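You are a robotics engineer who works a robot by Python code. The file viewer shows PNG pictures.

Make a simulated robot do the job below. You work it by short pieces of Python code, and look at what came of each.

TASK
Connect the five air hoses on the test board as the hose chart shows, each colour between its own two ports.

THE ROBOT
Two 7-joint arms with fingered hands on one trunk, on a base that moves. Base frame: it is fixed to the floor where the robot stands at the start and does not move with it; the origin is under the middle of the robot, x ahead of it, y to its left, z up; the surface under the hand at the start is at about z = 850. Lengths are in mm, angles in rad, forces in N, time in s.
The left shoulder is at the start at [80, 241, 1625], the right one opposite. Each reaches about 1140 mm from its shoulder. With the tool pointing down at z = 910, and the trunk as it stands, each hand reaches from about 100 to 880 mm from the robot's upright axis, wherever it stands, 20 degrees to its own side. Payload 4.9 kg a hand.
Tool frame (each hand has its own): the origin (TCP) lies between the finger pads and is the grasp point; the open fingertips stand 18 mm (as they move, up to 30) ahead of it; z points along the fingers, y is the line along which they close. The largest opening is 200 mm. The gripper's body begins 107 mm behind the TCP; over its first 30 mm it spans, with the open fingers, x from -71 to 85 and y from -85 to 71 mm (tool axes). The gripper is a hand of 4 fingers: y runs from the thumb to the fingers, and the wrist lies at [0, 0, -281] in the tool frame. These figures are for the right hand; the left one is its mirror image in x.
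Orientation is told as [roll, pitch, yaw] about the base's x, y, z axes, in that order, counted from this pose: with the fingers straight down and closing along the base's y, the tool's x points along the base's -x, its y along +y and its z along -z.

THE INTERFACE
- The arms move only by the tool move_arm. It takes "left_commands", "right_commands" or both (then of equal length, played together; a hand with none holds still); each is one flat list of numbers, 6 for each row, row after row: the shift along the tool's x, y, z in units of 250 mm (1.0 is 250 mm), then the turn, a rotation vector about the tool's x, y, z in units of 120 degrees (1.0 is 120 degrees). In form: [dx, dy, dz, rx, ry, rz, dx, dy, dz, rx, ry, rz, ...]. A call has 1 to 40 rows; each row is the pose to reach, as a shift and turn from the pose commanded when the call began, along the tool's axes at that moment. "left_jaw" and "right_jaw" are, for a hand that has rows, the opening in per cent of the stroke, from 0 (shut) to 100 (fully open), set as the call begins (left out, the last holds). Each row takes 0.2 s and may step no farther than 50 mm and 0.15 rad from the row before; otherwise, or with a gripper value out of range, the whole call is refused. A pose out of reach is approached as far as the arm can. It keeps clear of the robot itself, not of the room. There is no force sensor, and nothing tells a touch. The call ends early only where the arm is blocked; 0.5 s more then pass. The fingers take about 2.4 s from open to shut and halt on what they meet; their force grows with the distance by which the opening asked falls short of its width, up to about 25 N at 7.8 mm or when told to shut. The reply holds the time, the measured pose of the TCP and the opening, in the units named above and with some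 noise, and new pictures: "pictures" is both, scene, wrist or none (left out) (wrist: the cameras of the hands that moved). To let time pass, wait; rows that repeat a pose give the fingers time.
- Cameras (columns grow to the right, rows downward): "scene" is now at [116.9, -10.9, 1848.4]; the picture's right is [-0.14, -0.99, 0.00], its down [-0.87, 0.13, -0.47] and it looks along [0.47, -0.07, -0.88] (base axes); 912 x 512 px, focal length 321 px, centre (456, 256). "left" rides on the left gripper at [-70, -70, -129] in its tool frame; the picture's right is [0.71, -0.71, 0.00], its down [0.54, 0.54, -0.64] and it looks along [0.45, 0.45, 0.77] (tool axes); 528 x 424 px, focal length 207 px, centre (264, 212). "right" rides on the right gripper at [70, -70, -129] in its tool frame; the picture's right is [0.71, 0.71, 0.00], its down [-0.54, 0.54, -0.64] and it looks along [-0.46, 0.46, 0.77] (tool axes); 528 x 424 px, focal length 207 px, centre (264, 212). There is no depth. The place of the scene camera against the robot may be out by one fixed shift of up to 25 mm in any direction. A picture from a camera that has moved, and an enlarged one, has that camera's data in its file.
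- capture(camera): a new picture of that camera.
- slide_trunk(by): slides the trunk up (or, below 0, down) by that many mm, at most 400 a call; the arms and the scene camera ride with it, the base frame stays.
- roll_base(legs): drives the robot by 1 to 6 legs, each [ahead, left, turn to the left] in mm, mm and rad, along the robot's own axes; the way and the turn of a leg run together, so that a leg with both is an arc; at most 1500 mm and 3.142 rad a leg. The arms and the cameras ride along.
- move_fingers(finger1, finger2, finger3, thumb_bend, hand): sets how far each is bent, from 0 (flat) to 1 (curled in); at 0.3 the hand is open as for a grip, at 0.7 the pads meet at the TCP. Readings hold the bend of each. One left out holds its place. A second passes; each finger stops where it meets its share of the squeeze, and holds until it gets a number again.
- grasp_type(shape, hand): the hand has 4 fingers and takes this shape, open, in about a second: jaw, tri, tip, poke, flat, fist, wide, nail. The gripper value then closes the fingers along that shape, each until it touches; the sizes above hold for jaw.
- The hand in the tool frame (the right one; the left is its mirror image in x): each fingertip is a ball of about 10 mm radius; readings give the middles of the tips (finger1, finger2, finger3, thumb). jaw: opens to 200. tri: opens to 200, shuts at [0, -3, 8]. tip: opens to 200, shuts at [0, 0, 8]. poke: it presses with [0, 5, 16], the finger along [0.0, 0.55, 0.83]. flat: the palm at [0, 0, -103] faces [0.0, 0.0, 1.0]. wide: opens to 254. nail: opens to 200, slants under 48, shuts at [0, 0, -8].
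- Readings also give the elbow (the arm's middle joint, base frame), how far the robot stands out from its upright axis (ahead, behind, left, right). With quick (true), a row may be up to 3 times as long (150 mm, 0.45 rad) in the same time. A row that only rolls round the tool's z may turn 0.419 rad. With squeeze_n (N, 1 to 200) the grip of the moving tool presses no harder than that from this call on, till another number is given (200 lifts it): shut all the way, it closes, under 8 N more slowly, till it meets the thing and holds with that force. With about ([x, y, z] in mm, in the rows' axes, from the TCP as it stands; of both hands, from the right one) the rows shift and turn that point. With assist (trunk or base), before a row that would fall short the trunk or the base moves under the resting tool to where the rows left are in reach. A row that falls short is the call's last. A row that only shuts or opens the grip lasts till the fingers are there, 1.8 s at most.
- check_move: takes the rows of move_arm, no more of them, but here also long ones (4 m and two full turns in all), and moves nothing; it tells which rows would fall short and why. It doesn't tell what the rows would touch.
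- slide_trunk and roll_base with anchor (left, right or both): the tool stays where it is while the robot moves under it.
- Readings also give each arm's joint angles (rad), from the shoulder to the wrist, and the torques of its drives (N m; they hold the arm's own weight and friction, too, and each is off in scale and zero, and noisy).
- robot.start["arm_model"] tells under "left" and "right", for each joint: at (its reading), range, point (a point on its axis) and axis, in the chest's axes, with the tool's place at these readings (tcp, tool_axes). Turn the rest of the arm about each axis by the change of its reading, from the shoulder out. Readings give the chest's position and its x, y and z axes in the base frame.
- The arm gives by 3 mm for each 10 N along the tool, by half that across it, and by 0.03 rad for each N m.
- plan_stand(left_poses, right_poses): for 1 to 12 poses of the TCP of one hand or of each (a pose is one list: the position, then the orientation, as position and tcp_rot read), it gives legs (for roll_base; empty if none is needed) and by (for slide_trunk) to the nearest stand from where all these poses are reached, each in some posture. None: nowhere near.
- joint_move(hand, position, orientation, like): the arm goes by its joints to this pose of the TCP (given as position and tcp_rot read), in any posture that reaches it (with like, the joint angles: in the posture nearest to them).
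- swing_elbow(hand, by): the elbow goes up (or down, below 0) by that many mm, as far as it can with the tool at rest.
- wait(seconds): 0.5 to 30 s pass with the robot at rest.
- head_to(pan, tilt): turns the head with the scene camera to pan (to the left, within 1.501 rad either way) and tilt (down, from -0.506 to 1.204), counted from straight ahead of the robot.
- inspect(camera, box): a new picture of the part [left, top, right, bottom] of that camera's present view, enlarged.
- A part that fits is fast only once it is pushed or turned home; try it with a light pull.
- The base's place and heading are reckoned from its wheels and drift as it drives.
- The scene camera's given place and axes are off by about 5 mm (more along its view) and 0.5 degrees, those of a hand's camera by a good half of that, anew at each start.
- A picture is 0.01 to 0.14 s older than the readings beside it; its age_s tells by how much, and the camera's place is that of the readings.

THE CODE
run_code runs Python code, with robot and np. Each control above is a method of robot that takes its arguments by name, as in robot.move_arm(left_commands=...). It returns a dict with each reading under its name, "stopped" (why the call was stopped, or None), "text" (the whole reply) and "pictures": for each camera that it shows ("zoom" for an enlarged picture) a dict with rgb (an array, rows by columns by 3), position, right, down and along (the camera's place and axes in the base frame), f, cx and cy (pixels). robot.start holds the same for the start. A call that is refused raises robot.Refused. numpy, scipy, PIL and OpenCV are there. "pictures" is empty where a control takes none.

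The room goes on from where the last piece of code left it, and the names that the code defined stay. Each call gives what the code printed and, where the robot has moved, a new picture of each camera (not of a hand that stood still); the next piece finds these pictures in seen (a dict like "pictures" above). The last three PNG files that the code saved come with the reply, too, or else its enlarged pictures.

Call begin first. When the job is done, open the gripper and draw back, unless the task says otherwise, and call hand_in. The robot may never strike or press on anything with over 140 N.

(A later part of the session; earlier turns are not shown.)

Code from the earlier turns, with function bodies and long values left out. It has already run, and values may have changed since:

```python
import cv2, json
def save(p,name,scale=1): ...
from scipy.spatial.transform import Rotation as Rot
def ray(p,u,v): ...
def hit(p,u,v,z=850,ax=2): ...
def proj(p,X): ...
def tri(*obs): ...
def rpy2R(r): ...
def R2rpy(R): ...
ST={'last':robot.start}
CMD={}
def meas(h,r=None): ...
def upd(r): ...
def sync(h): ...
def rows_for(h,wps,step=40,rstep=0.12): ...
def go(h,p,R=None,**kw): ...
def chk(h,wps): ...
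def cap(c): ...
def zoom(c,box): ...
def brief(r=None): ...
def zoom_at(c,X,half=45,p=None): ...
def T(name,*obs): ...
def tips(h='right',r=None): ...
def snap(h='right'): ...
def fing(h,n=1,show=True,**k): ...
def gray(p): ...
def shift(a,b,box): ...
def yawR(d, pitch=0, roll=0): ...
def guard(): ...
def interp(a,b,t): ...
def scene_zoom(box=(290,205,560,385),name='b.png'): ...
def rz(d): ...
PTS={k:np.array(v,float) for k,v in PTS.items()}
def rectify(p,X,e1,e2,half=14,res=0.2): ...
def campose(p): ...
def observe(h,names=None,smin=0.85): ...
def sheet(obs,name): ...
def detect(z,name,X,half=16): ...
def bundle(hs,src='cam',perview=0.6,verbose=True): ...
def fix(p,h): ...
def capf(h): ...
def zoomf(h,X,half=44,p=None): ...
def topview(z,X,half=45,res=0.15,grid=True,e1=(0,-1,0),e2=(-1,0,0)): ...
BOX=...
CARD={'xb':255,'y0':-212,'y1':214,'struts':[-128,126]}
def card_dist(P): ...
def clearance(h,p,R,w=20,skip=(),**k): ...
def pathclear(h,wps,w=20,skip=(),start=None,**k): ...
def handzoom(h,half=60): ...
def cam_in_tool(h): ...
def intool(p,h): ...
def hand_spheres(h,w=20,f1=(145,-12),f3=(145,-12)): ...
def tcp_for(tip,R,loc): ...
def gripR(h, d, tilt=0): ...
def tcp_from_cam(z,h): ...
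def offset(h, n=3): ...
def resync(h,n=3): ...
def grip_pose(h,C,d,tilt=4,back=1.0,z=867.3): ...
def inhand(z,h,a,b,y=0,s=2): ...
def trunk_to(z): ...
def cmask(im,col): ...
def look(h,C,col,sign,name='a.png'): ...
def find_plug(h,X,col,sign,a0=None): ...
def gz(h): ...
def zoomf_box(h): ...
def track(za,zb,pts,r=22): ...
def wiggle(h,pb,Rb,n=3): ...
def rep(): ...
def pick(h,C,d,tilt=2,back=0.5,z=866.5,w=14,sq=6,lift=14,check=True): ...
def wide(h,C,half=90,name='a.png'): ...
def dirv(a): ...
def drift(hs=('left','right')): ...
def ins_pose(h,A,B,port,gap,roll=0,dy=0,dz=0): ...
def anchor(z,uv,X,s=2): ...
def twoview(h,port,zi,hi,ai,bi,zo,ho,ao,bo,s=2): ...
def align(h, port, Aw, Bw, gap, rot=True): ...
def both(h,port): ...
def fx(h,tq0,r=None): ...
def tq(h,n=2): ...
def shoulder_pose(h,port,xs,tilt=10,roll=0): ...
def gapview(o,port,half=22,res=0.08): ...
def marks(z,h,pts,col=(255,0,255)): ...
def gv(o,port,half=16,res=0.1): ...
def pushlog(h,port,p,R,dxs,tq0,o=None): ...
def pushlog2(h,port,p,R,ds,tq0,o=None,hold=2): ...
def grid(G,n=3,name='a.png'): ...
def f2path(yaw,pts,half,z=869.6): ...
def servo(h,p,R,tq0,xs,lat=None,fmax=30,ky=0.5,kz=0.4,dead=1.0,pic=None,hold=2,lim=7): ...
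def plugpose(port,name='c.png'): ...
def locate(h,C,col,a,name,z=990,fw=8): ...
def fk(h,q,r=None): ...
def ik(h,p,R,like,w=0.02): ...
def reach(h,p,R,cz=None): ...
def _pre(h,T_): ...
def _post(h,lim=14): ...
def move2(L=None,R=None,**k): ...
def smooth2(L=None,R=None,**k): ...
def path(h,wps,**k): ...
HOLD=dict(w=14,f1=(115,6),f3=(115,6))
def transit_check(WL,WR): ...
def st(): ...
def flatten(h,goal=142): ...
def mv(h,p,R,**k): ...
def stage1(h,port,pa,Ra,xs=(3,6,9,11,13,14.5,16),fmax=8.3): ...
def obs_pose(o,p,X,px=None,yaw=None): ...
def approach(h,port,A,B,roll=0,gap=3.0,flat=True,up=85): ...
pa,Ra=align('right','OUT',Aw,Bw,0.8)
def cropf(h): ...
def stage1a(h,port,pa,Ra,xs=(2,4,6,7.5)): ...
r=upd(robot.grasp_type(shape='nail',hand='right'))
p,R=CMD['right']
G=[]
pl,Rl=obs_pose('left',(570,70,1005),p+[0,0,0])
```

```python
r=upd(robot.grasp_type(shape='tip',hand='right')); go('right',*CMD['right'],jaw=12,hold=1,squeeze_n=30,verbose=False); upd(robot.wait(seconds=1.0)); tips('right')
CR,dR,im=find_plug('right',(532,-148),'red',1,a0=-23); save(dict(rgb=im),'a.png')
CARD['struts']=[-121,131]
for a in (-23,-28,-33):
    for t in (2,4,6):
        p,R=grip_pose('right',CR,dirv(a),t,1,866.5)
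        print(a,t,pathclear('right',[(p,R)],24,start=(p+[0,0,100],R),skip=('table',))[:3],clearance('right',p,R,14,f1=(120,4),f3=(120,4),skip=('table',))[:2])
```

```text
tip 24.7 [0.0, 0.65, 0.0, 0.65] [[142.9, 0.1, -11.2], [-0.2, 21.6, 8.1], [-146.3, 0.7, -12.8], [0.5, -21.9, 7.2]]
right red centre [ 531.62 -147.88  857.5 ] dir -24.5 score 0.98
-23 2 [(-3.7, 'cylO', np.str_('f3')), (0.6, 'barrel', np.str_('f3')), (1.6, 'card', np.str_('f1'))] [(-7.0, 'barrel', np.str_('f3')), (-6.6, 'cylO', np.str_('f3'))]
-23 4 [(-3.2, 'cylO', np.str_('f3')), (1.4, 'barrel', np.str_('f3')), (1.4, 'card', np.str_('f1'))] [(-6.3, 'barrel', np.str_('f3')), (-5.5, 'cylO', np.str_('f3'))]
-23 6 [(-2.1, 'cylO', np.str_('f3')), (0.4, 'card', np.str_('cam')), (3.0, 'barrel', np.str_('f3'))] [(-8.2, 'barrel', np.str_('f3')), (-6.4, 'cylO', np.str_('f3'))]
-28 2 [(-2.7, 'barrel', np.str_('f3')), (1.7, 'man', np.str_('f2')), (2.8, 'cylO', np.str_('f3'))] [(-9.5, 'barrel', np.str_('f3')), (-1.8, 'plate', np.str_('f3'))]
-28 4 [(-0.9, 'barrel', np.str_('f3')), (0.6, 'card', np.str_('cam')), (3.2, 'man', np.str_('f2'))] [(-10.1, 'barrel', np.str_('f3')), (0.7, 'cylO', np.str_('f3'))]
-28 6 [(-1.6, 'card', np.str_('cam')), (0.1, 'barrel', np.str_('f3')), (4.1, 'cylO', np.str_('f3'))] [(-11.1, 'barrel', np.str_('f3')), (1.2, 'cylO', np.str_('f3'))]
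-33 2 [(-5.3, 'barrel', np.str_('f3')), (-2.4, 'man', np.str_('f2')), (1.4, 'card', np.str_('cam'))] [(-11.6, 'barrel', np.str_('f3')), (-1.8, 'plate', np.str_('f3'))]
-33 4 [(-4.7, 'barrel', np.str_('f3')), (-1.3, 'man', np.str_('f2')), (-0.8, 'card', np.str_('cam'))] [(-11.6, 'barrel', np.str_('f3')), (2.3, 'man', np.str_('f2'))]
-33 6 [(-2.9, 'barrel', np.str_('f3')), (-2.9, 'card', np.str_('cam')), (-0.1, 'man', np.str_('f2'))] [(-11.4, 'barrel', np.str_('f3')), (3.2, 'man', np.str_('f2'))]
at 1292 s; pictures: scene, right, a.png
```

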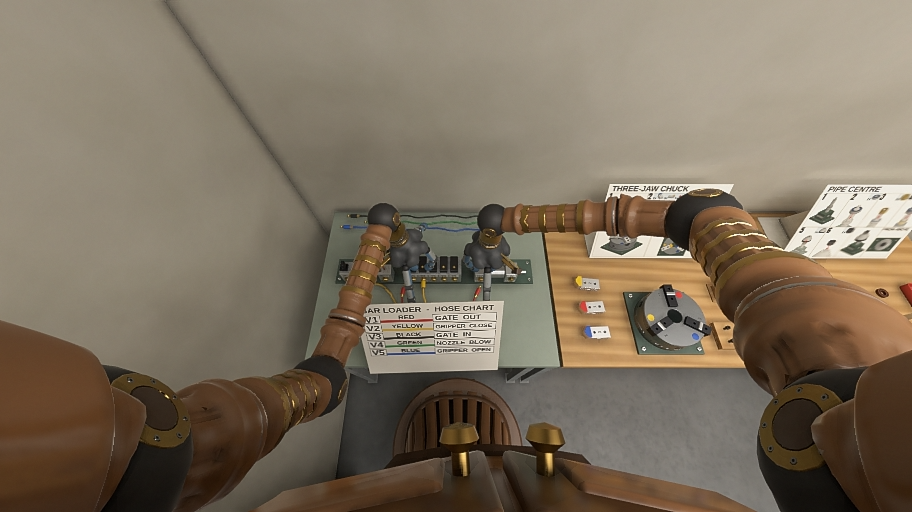

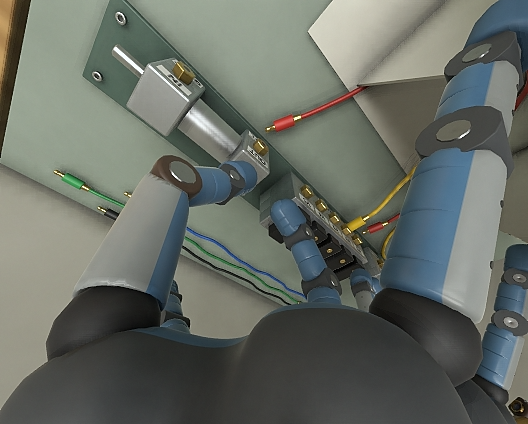

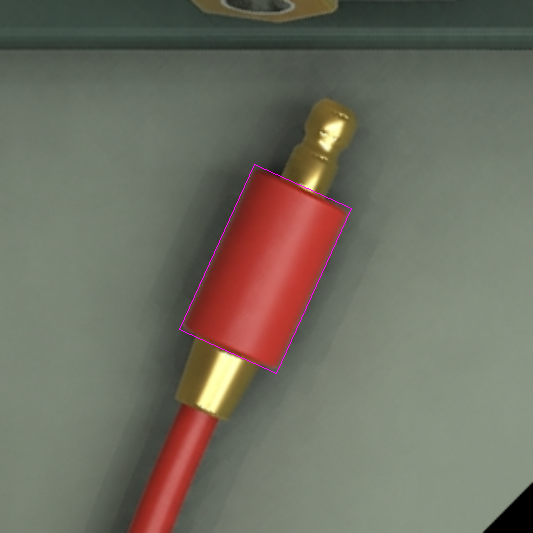

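```python
_clear=clearance
BOX.pop('barrel',None)
def clearance(h,p,R,w=20,skip=(),**k):
    out=_clear(h,p,R,w,skip,**k); S,nm=hand_spheres(h,w,**k); P=np.array(p)+S[:,:3]@R.T
    d=np.hypot(np.maximum(np.hypot(P[:,0]-599,P[:,2]-896)-21.5,0),np.maximum(np.maximum(-244-P[:,1],P[:,1]+180),0))-S[:,3]; i=d.argmin()
    return sorted([(a,b,str(c)) for a,b,c in out]+[(round(float(d[i]),1),'barrel',str(nm[i]))])
res=[]
for a in np.arange(-34,-17,1.5):
    for t in (0,1,2,3,4,5):
        for bk in (-2,0,2):
            p,R=grip_pose('right',CR,dirv(a),t,bk,868.5)
            c=min(clearance('right',p+[0,0,dz],R,22,skip=('table',))[0] for dz in (0,30,60,100)); res.append((c[0],a,t,bk,c))
for r_ in sorted(res,reverse=True)[:8]: print(r_)
```

```text
(2.5, np.float64(-26.5), 4, -2, (2.5, 'card', 'cam'))
(2.3, np.float64(-26.5), 2, 0, (2.3, 'cylO', 'f3'))
(2.3, np.float64(-28.0), 1, 2, (2.3, 'man', 'f2'))
(2.2, np.float64(-26.5), 3, 0, (2.2, 'card', 'cam'))
(2.0, np.float64(-25.0), 5, -2, (2.0, 'card', 'cam'))
(1.9, np.float64(-26.5), 3, -2, (1.9, 'man', 'f2'))
(1.9, np.float64(-26.5), 1, 0, (1.9, 'cylO', 'f3'))
(1.7, np.float64(-25.0), 4, -2, (1.7, 'cylO', 'f3'))
at 1292 s; pictures: none, as the robot has not moved
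```

```python
CR,dR=locate('right',CR,'red',-26,'a.png',z=975,fw=10)
p,R=grip_pose('right',CR,dirv(-26.5),3,0,866.0)
mv('right',p+[0,0,60],R,right_jaw=11,verbose=False); mv('right',p+[0,0,22],R,hold=2,verbose=False); resync('right',3)
mv('right',p+[0,0,8],R,step=4,hold=1); mv('right',p+[0,0,3.5],R,step=2,hold=2); tips('right'); save(gz('right'),'b.png'); save(capf('left'),'c.png',2)
```

```text
right red centre [ 534.75 -147.5   857.5 ] dir -24.5 score 0.97
right at [ 532.2 -146.5  873.8] err [-2.18  0.81 -0.19] rerr [1. 1. 7.] elbow [359.3, -419.0, 1422.7] q [ 0.46  0.76 -2.06  1.15  0.78 -0.94  0.07]
right at [ 532.8 -148.   870.1] err [-1.58 -0.69  0.61] rerr [-1.  2.  5.] elbow [357.1, -413.0, 1422.0] q [ 0.45  0.75 -2.05  1.13  0.79 -0.93  0.07]
tip 21.7 [0.0, 0.66, 0.0, 0.66] [[147.1, 0.5, -12.9], [0.3, 19.1, 7.7], [-144.7, -0.3, -11.5], [-0.5, -19.9, 7.9]]
at 1300 s; pictures: scene, right, a.png, b.png, c.png
```

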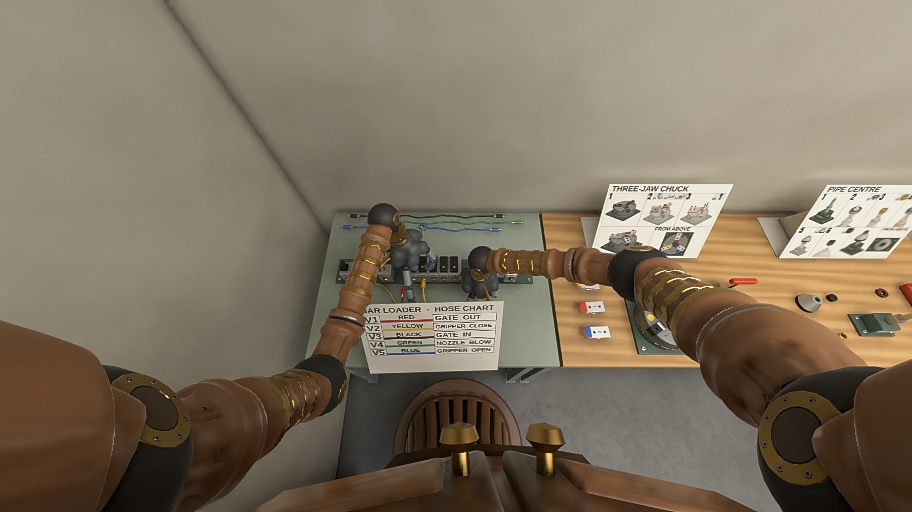

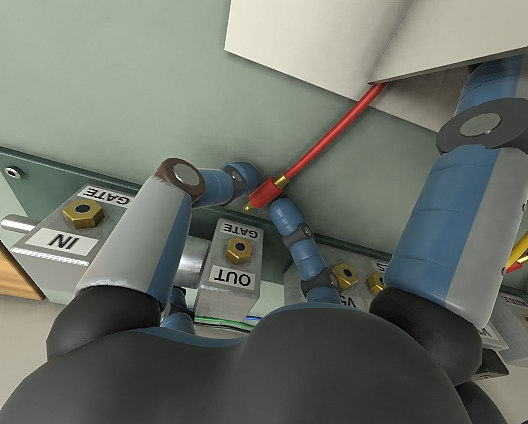

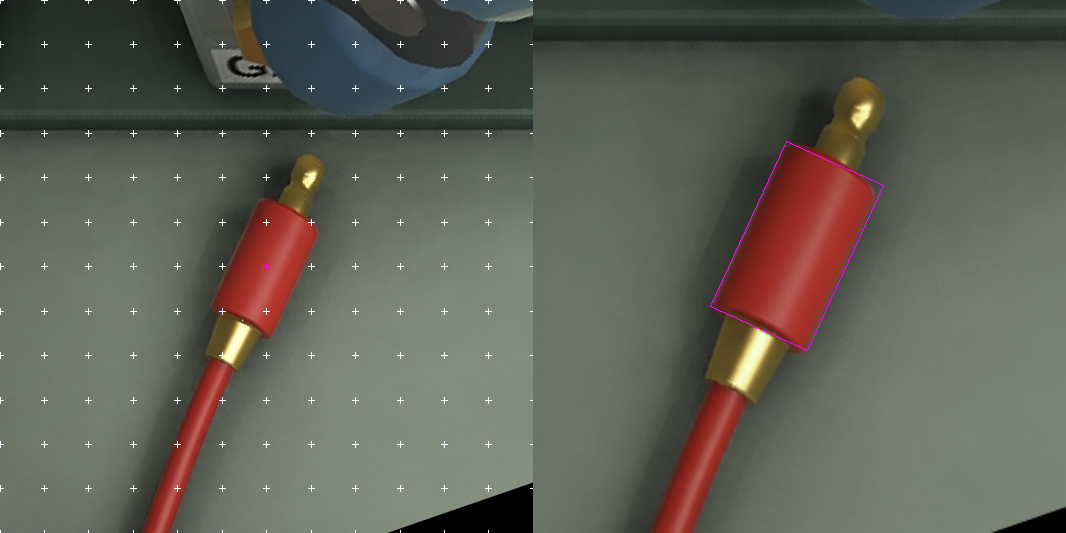

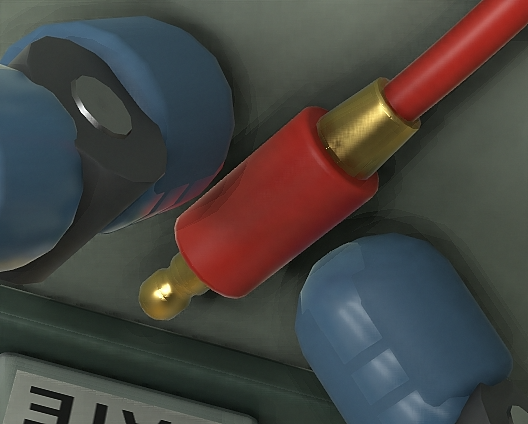

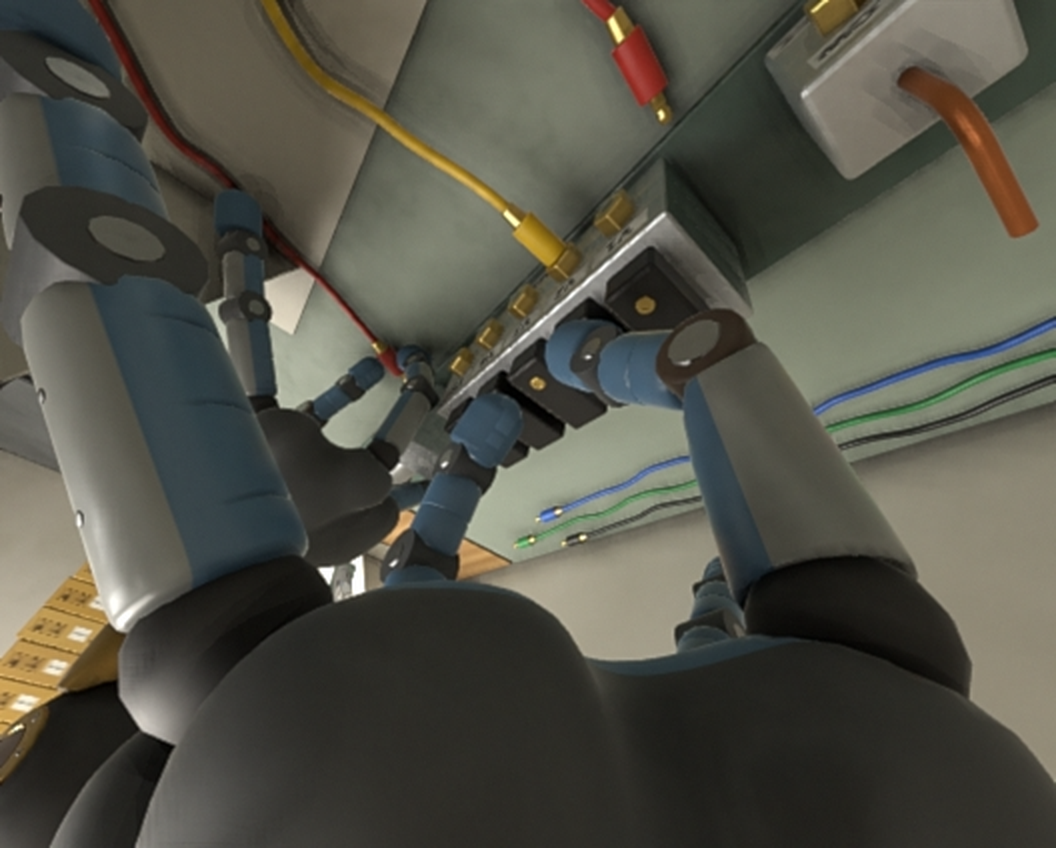

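```python
p=p+[0,0,-0.7]
mv('right',p,R,step=2,hold=2); go('right',p,R,jaw=0,hold=6,squeeze_n=6,verbose=False); tips('right')
wd=ST['last']['right_gripper_width']; assert 9<wd<15.5
path('right',[(p+[0,0,9],R),(p+[0,0,45],R)],step=5,hold=1); tips('right')
W=[(np.array([528,-152,935.]),yawR(-12,pitch=-2)),(np.array([527,-157,925.]),yawR(0,pitch=-1))]
print(pathclear('right',W,**HOLD))
zr=gz('right'); save(zr,'b.png',2)
```

```text
right at [ 533.1 -147.5  869.6] err [-1.28 -0.19  4.31] rerr [1. 1. 6.] elbow [356.4, -412.8, 1420.8] q [ 0.45  0.75 -2.05  1.13  0.79 -0.93  0.06]
tip 13.1 [0.2, 0.69, 0.22, 0.67] [[124.8, -0.6, 2.8], [0.4, 14.4, 7.4], [-122.4, 0.3, 4.0], [-0.3, -15.2, 6.3]]
right at [ 533.3 -147.7  909.2] err [-1.08 -0.39 -1.09] rerr [-2. -1.  2.] w 12.6 t 1305.2
tip 12.6 [0.26, 0.69, 0.26, 0.67] [[115.4, -0.5, 6.7], [0.4, 14.4, 7.4], [-115.7, 0.7, 6.4], [-0.3, -15.2, 6.3]]
[(-10.7, 'card', 'f1'), (5.7, 'cylO', 'f3'), (9.0, 'barrel', 'f3'), (11.4, 'coil', 'f2')]
at 1305 s; pictures: scene, right, b.png
```

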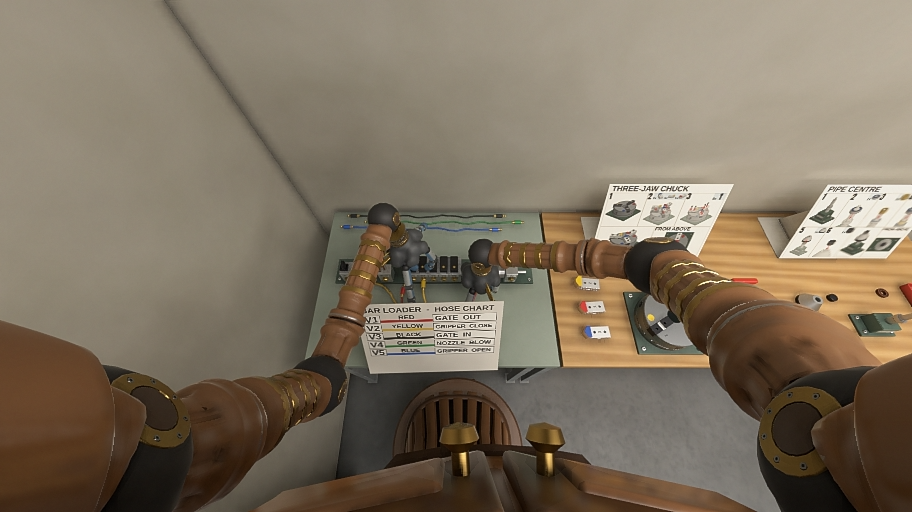

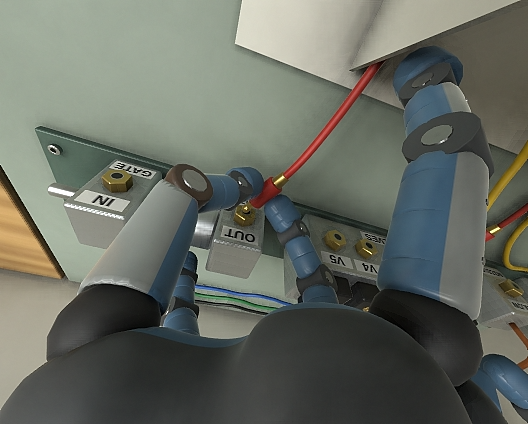

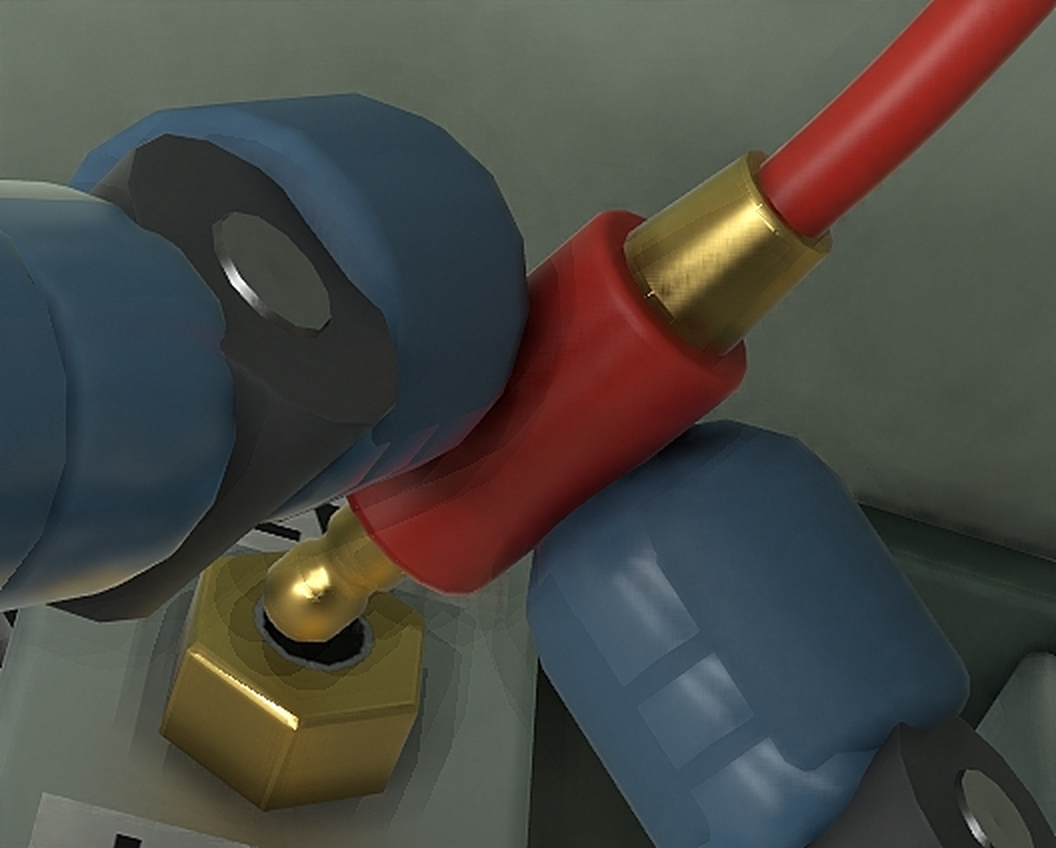

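```python
AR,BR=inhand(zr,'right',(316,590),(795,197)); AR=AR+[0.8,0,-1.2]; BR=BR+[0,0,-0.3]
W=[(np.array([550,-150,985.]),R),(np.array([550,-157,985.]),yawR(0,pitch=-1))]
print(pathclear('right',W,**HOLD))
for w in W: smooth2(R=w,vmax=18,wmax=0.1)
zi,zo=approach('right','OUT',AR,BR,flat=False,gap=3.5,up=60)
```

```text
right A [-22.32   0.    11.66] B [24.54  0.   11.96] len 46.9 nipple-up deg 0.4
[(8.1, 'cylO', 'f3'), (9.0, 'barrel', 'f3'), (10.8, 'card', 'f1'), (11.4, 'coil', 'f2')]
[(23.3, 'card', 'f1'), (29.8, 'cylO', 'f3'), (50.0, 'hexOUT', 'f2'), (51.9, 'barrel', 'f3')] [(5.0, 'hexOUT', 'f2'), (15.4, 'cylO', 'f2'), (19.9, 'barrel', 'th'), (21.7, 'man', 'f2')]
right at [ 536.  -159.1  906.5] err [ 2.09 -2.01 -0.51] rerr [ 0.  3. -4.] elbow [390.1, -437.0, 1454.2] q [ 0.47  0.88 -2.14  1.24  0.98 -0.94 -0.4 ]
tip 11.7 [0.26, 0.69, 0.26, 0.67] [[114.7, 0.1, 5.4], [-0.2, 13.5, 7.9], [-115.7, 0.7, 6.4], [-0.3, -15.2, 6.3]]
at 1315 s; pictures: scene, right, a.png, b.png
```

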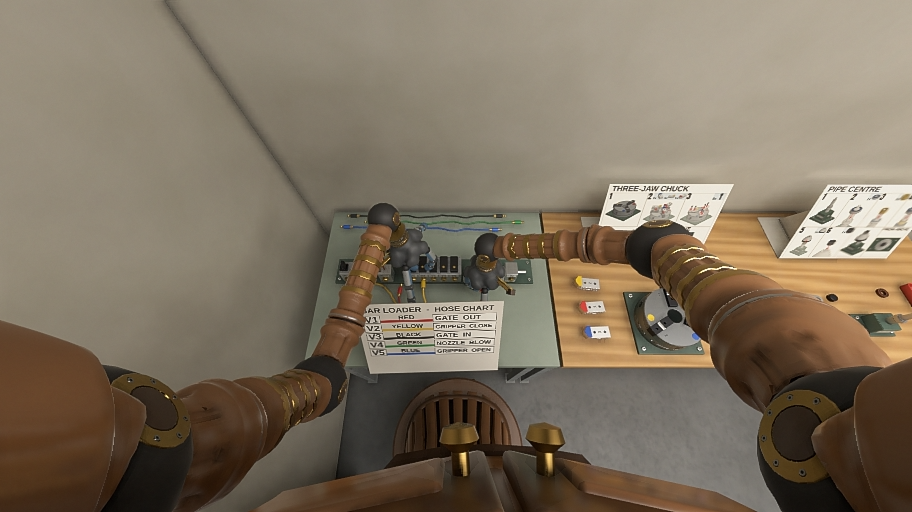

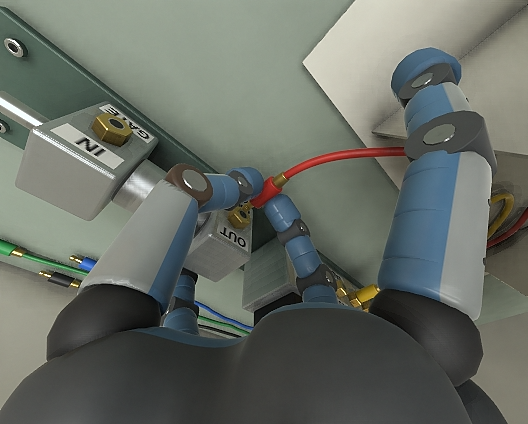

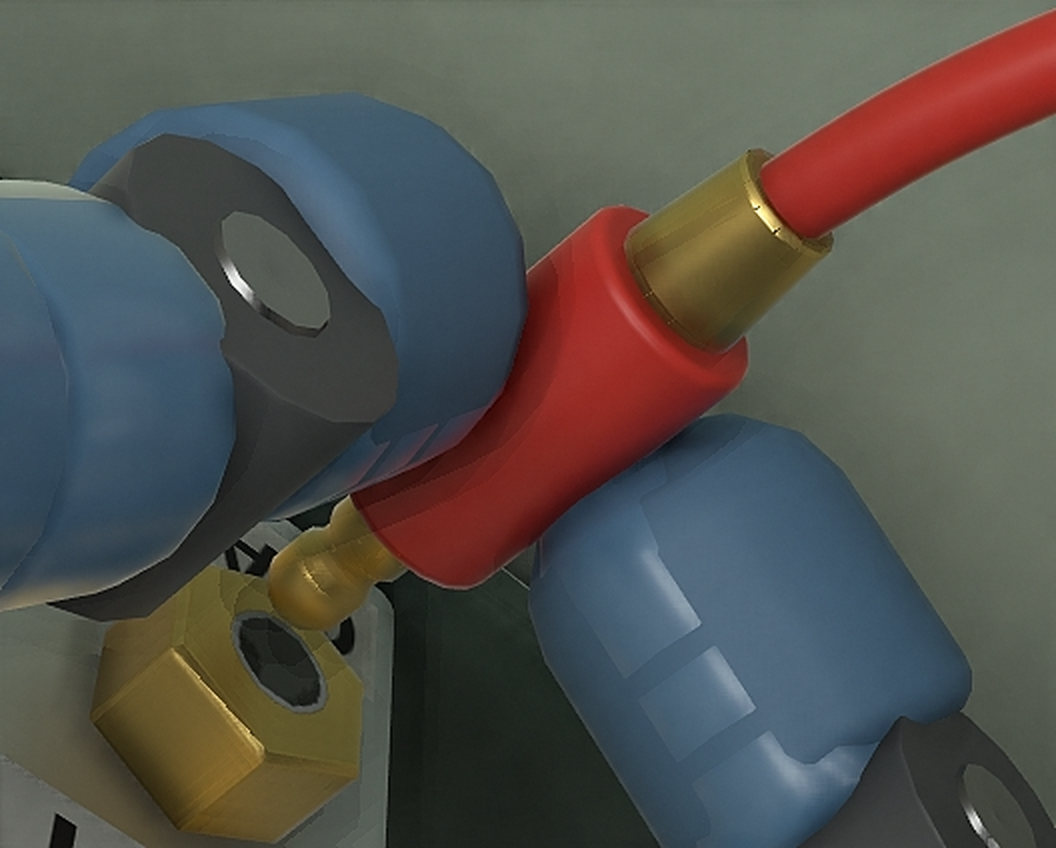

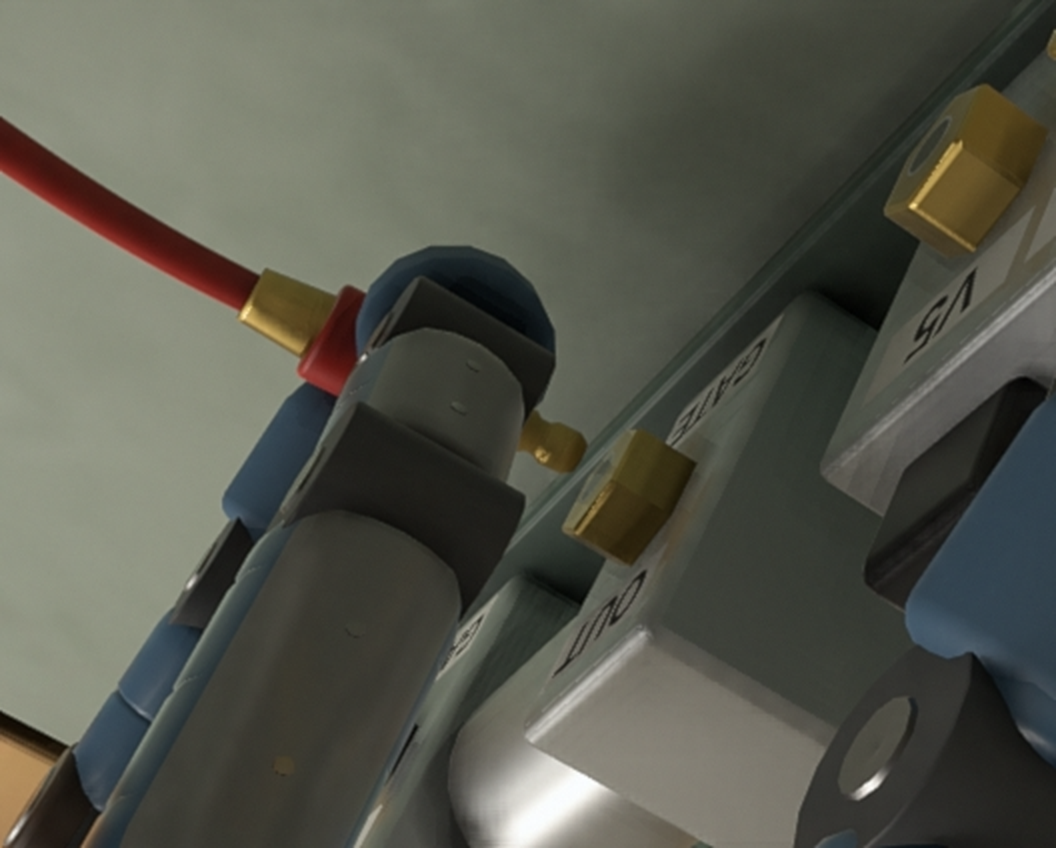

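```python
Aw,Bw=twoview('right','OUT',zi,(280,661),(318,578),(796,196),zo,(596,478),(560,447),(254,295))
gap=PTS['OUT'][0]-Aw[0]-3.5
pa,Ra=align('right','OUT',Aw,Bw,gap); print(gap,pa-CMD['right'][0],np.degrees(Rot.from_matrix(Ra@CMD['right'][1].T).as_rotvec()))
def axisview(z,port,hole,half=11,res=0.04):
    # picture redrawn in the plane through the bore's axis that faces the camera; bore centre anchored at the cross
    X=PTS[port]; q=anchor(z,hole,X) if hole is not None else z; v=X-q['position']; n=np.cross(v,[1,0,0]); n/=np.linalg.norm(n)
    if n[1]>0: n=-n
    im,g=rectify(q,X-[4,0,0],n,(-1,0,0),half,res); im=im.copy(); c=int(half/res); k=int((half-4)/res)
    for off,col in ((0,(255,0,255)),(3.5,(0,255,255)),(-3.5,(0,255,255))):
        for y in range(0,im.shape[0],14): cv2.line(im,(c+int(off/res),y),(c+int(off/res),y+3),col,1)
    cv2.drawMarker(im,(c,k),(255,255,255),cv2.MARKER_CROSS,11,1)
    return im,n
i1,n1=axisview(zi,'OUT',(280,661)); i2,n2=axisview(zo,'OUT',(596,478)); save(dict(rgb=np.hstack([i1,i2])),'c.png'); print(n1,n2)
```

```text
A-port [-6.3  -1.93 -2.68] [0.1, 0.1] B-port [-52.95  -2.82   1.7 ] [0.3, 0.3] len 46.9 yaw/pitch deg [ 1.09 -5.35]
in tool A [-21.53  -0.44  12.12] B [25.23 -1.42  9.13]
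2.795797599994785 [-1.14  2.36  0.57] [-0.   -5.35 -1.09]
[ 0.   -0.89 -0.45] [ 0.   -0.58  0.82]
at 1315 s; pictures: c.png
```

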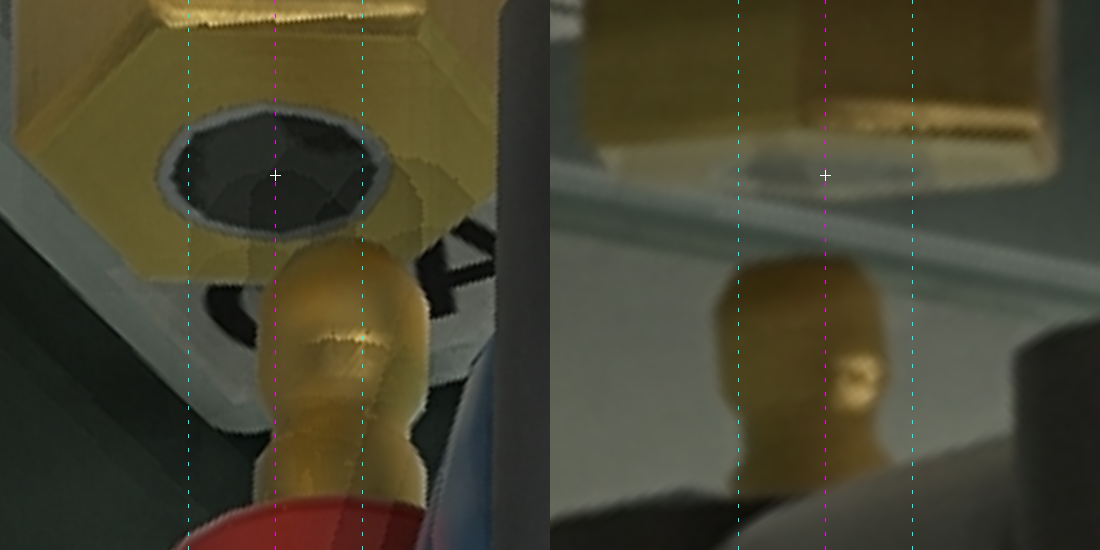

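```python
LK={}
def look2(h,port,name='c.png',wait=0.5):
    if wait: upd(robot.wait(seconds=wait))
    zi,zo=both(h,port); i1,n1=axisview(zi,port,None,13,0.05); i2,n2=axisview(zo,port,None,13,0.05)
    LK.update(n1=n1,n2=n2,zi=zi,zo=zo); save(dict(rgb=np.hstack([i1,i2])),name); tips(h)
def off2(d1,d2,res=0.05):
    # d1,d2: nipple centre minus bore centre, pixels, in the two axis views -> (dy,dz) of the nipple from the axis
    return np.linalg.solve(np.array([LK['n1'][1:],LK['n2'][1:]]),np.array([d1,d2])*res)
print(pathclear('right',[(pa,Ra),(pa+[14,0,0],Ra)],**HOLD))
mv('right',pa,Ra,step=2,rstep=0.03,hold=2); look2('right','OUT'); save(LK['zi'],'a.png')
```

```text
[(5.2, 'hexOUT', 'th'), (7.6, 'cylO', 'f3'), (17.5, 'card', 'f1'), (21.2, 'barrel', 'th')]
right at [ 533.2 -157.   907.3] err [ 0.43 -2.27 -0.28] rerr [0. 2. 1.] elbow [383.1, -446.6, 1455.7] q [ 0.51  0.87 -2.18  1.31  0.81 -0.92 -0.24]
tip 11.6 [0.26, 0.69, 0.26, 0.67] [[114.7, 0.1, 5.4], [-0.2, 13.5, 7.9], [-115.7, 0.7, 6.4], [-0.3, -15.2, 6.3]]
at 1317 s; pictures: scene, right, c.png, a.png
```

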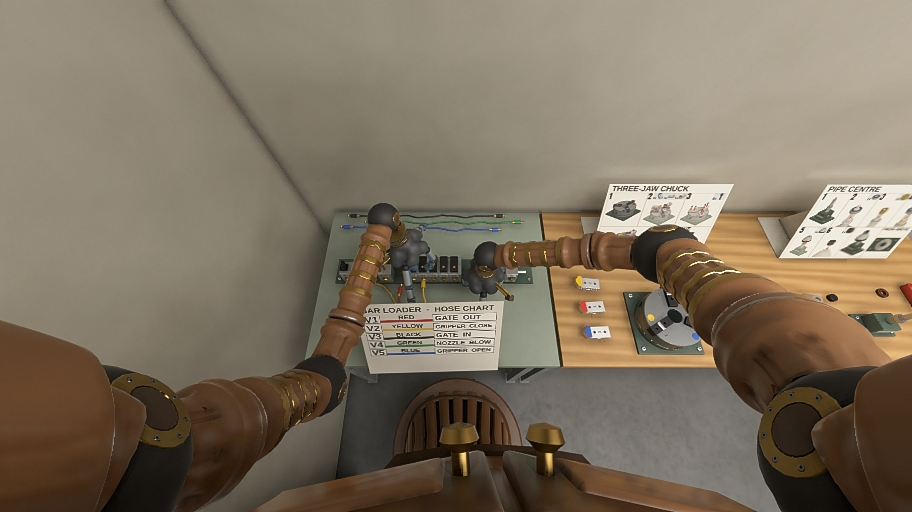

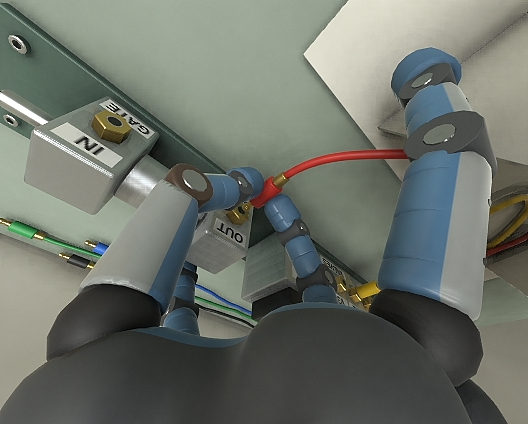

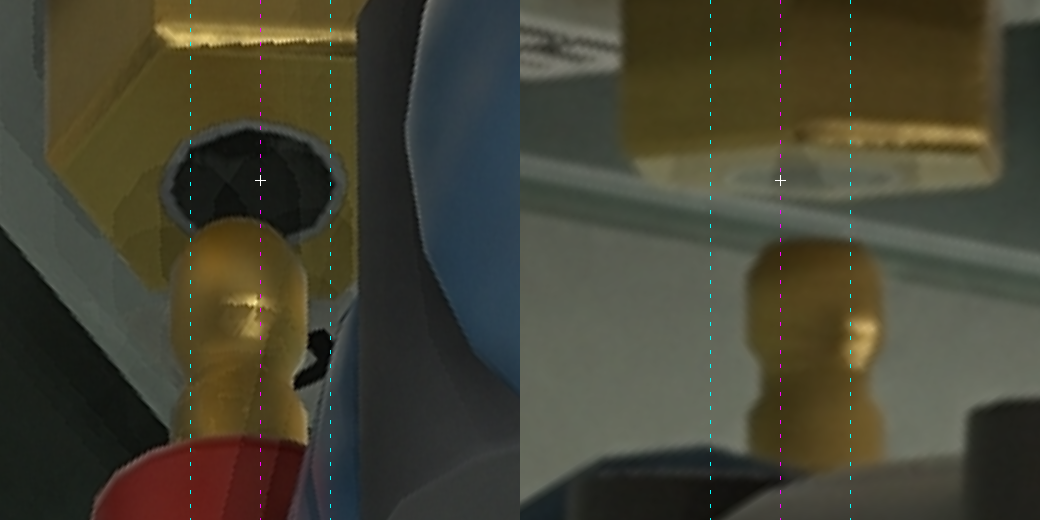

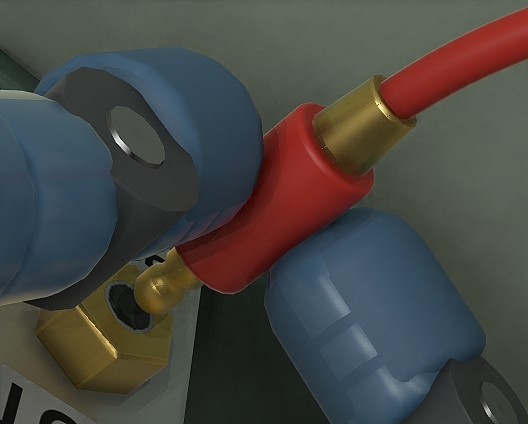

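```python
def nudge(h,dx,d1,d2,g=0.8):
    o=off2(d1,d2); print('off',np.round(o,2)); p,R=CMD[h]; go(h,p+[dx,-g*o[0],-g*o[1]],R,step=1.0,hold=1,verbose=False)
nudge('right',2.5,-14,4); look2('right','OUT')
```

```text
off [0.49 0.59]
tip 11.5 [0.26, 0.69, 0.26, 0.67] [[114.7, 0.1, 5.4], [0.6, 14.1, 8.5], [-115.7, 0.7, 6.4], [-0.3, -15.2, 6.3]]
at 1319 s; pictures: scene, c.png
```

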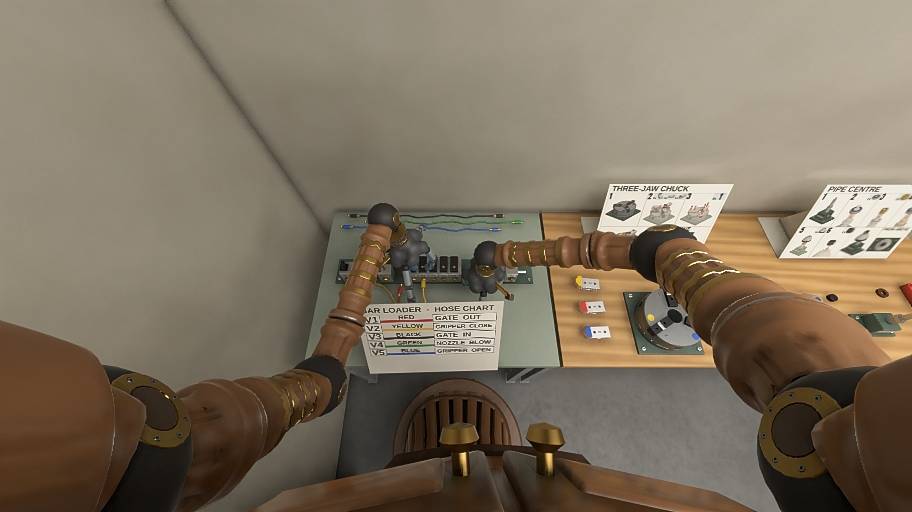

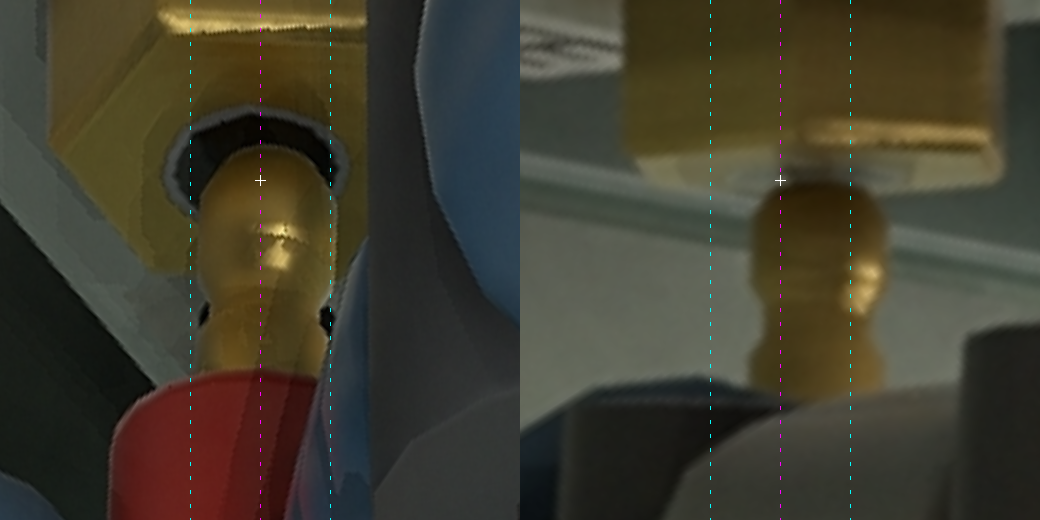

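```python
tq0=tq('right',1); nudge('right',2.0,11,3,g=0.7); look2('right','OUT'); print(fx('right',tq0))
```

```text
off [-0.52 -0.19]
tip 12.2 [0.26, 0.69, 0.26, 0.67] [[114.7, 0.1, 5.4], [0.9, 13.9, 7.0], [-115.7, 0.7, 6.4], [-0.3, -15.2, 6.3]]
[ 0.06 -0.52 -2.75]
at 1320 s; pictures: scene, c.png
```

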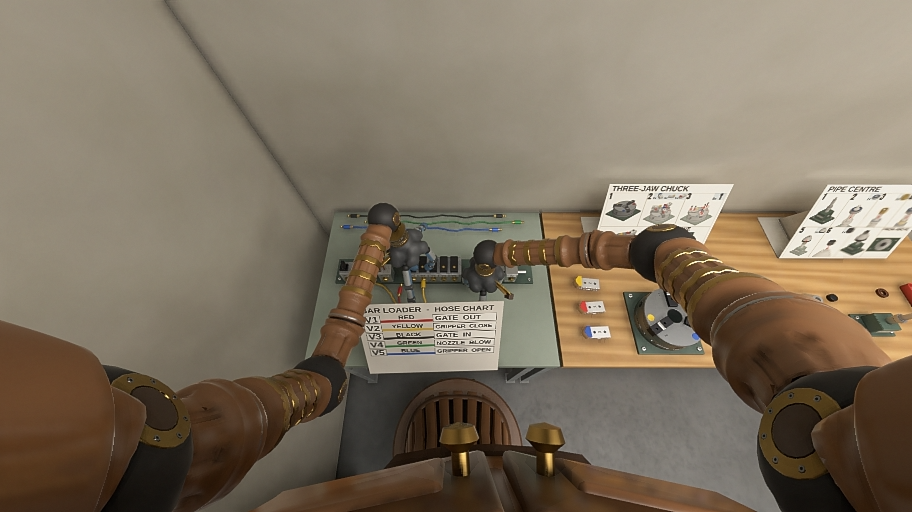

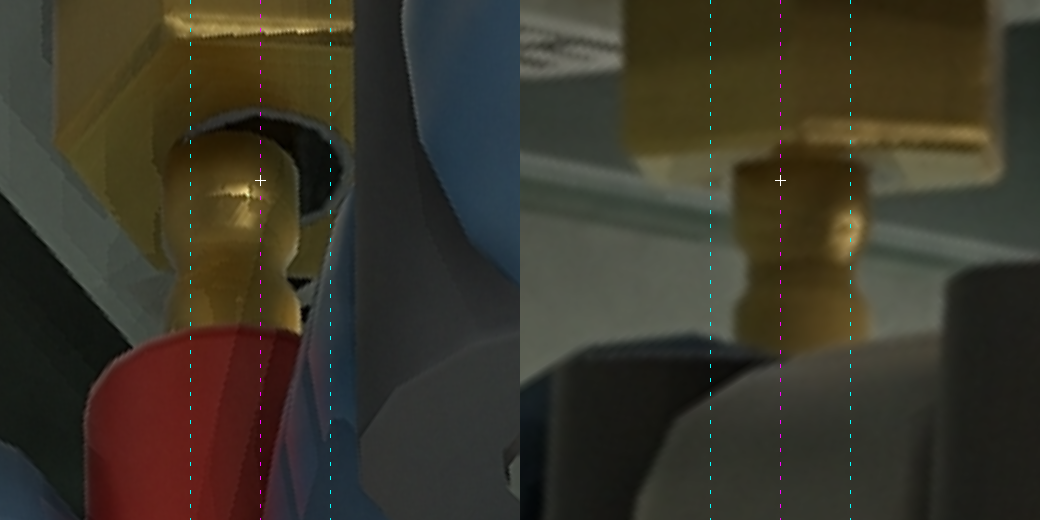

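```python
nudge('right',3.0,-29,-14,g=0.55); look2('right','OUT',wait=0); print(fx('right',tq0)); save(LK['zi'],'a.png')
```

```text
off [1.51 0.21]
tip 0.1 [0.0, 0.7, 0.0, 0.7] [[145.7, 0.0, -13.8], [0.4, 8.8, 8.7], [-145.4, -0.2, -12.0], [0.0, -8.5, 8.2]]
[ 0.09 -0.46 -0.92]
at 1322 s; pictures: scene, right, c.png, a.png
```

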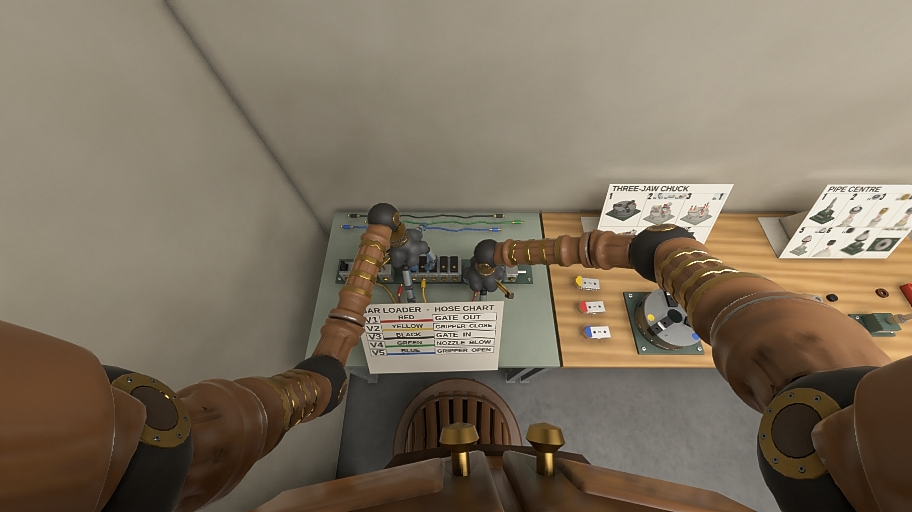

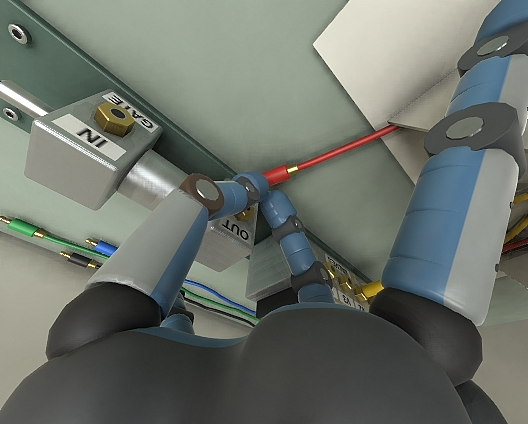

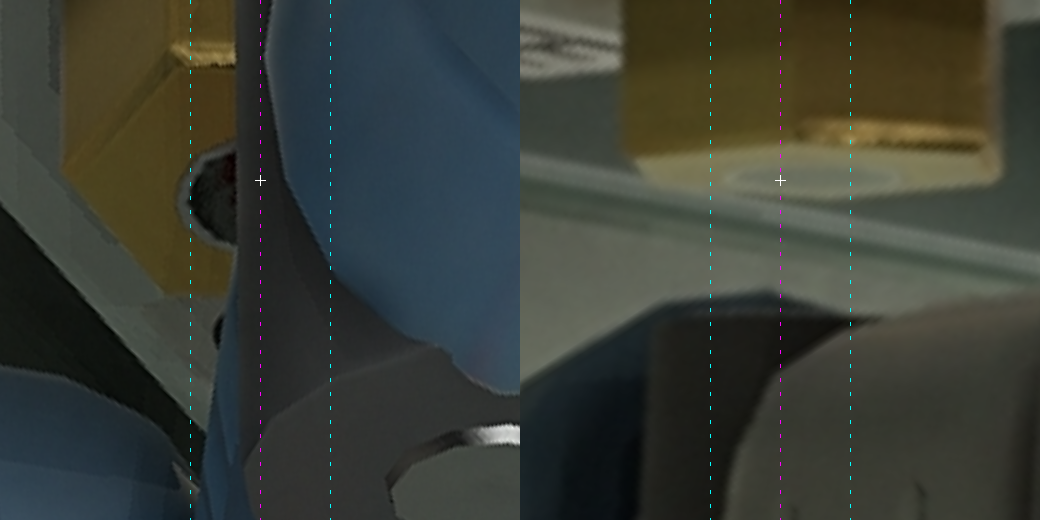

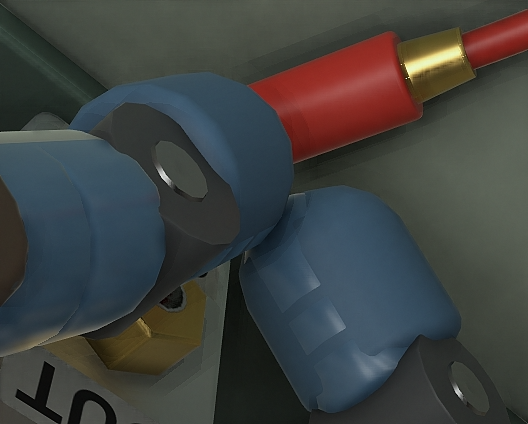

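```python
p,R=CMD['right']
path('right',[(p+[-3,0,6],R),(p+[10,0,75],R)],step=14,jaw=11,squeeze_n=30,verbose=False)
CR,dR=locate('right',(535,-148),'red',-24,'a.png',z=985,fw=14)
def bestgrip(h,C,d,das=np.arange(-9,9.1,1.5),ts=(0,2,4,6),bks=(-1,1,3),w=22):
    res=[]; a0=np.degrees(np.arctan2(d[1],d[0]))
    for da in das:
        for t in ts:
            for bk in bks:
                p,R=grip_pose(h,C,dirv(a0+da),t,bk,869)
                c=min(clearance(h,p+[0,0,dz],R,w,skip=('table',))[0] for dz in (0,30,60,100)); res.append((min(c[0],8)-0.25*abs(da)-0.1*abs(bk-2)-0.1*abs(t-2),round(float(a0+da),1),t,bk,c))
    res.sort(reverse=True)
    for r_ in res[:4]: print(r_)
    return res[0][1:4]
print(bestgrip('right',CR,dR))
```

```text
right red centre [ 536.88 -135.12  857.5 ] dir -40.0 score 0.97
(np.float64(-6.5), -34.0, 6, 3, (-4.5, 'hexV5', 'f2'))
(np.float64(-6.675), -32.5, 4, 3, (-4.5, 'man', 'f2'))
(np.float64(-6.85), -31.0, 2, 3, (-4.5, 'man', 'f2'))
(np.float64(-7.075), -32.5, 6, 1, (-4.7, 'man', 'f2'))
(-34.0, 6, 3)
at 1326 s; pictures: scene, right, a.png
```

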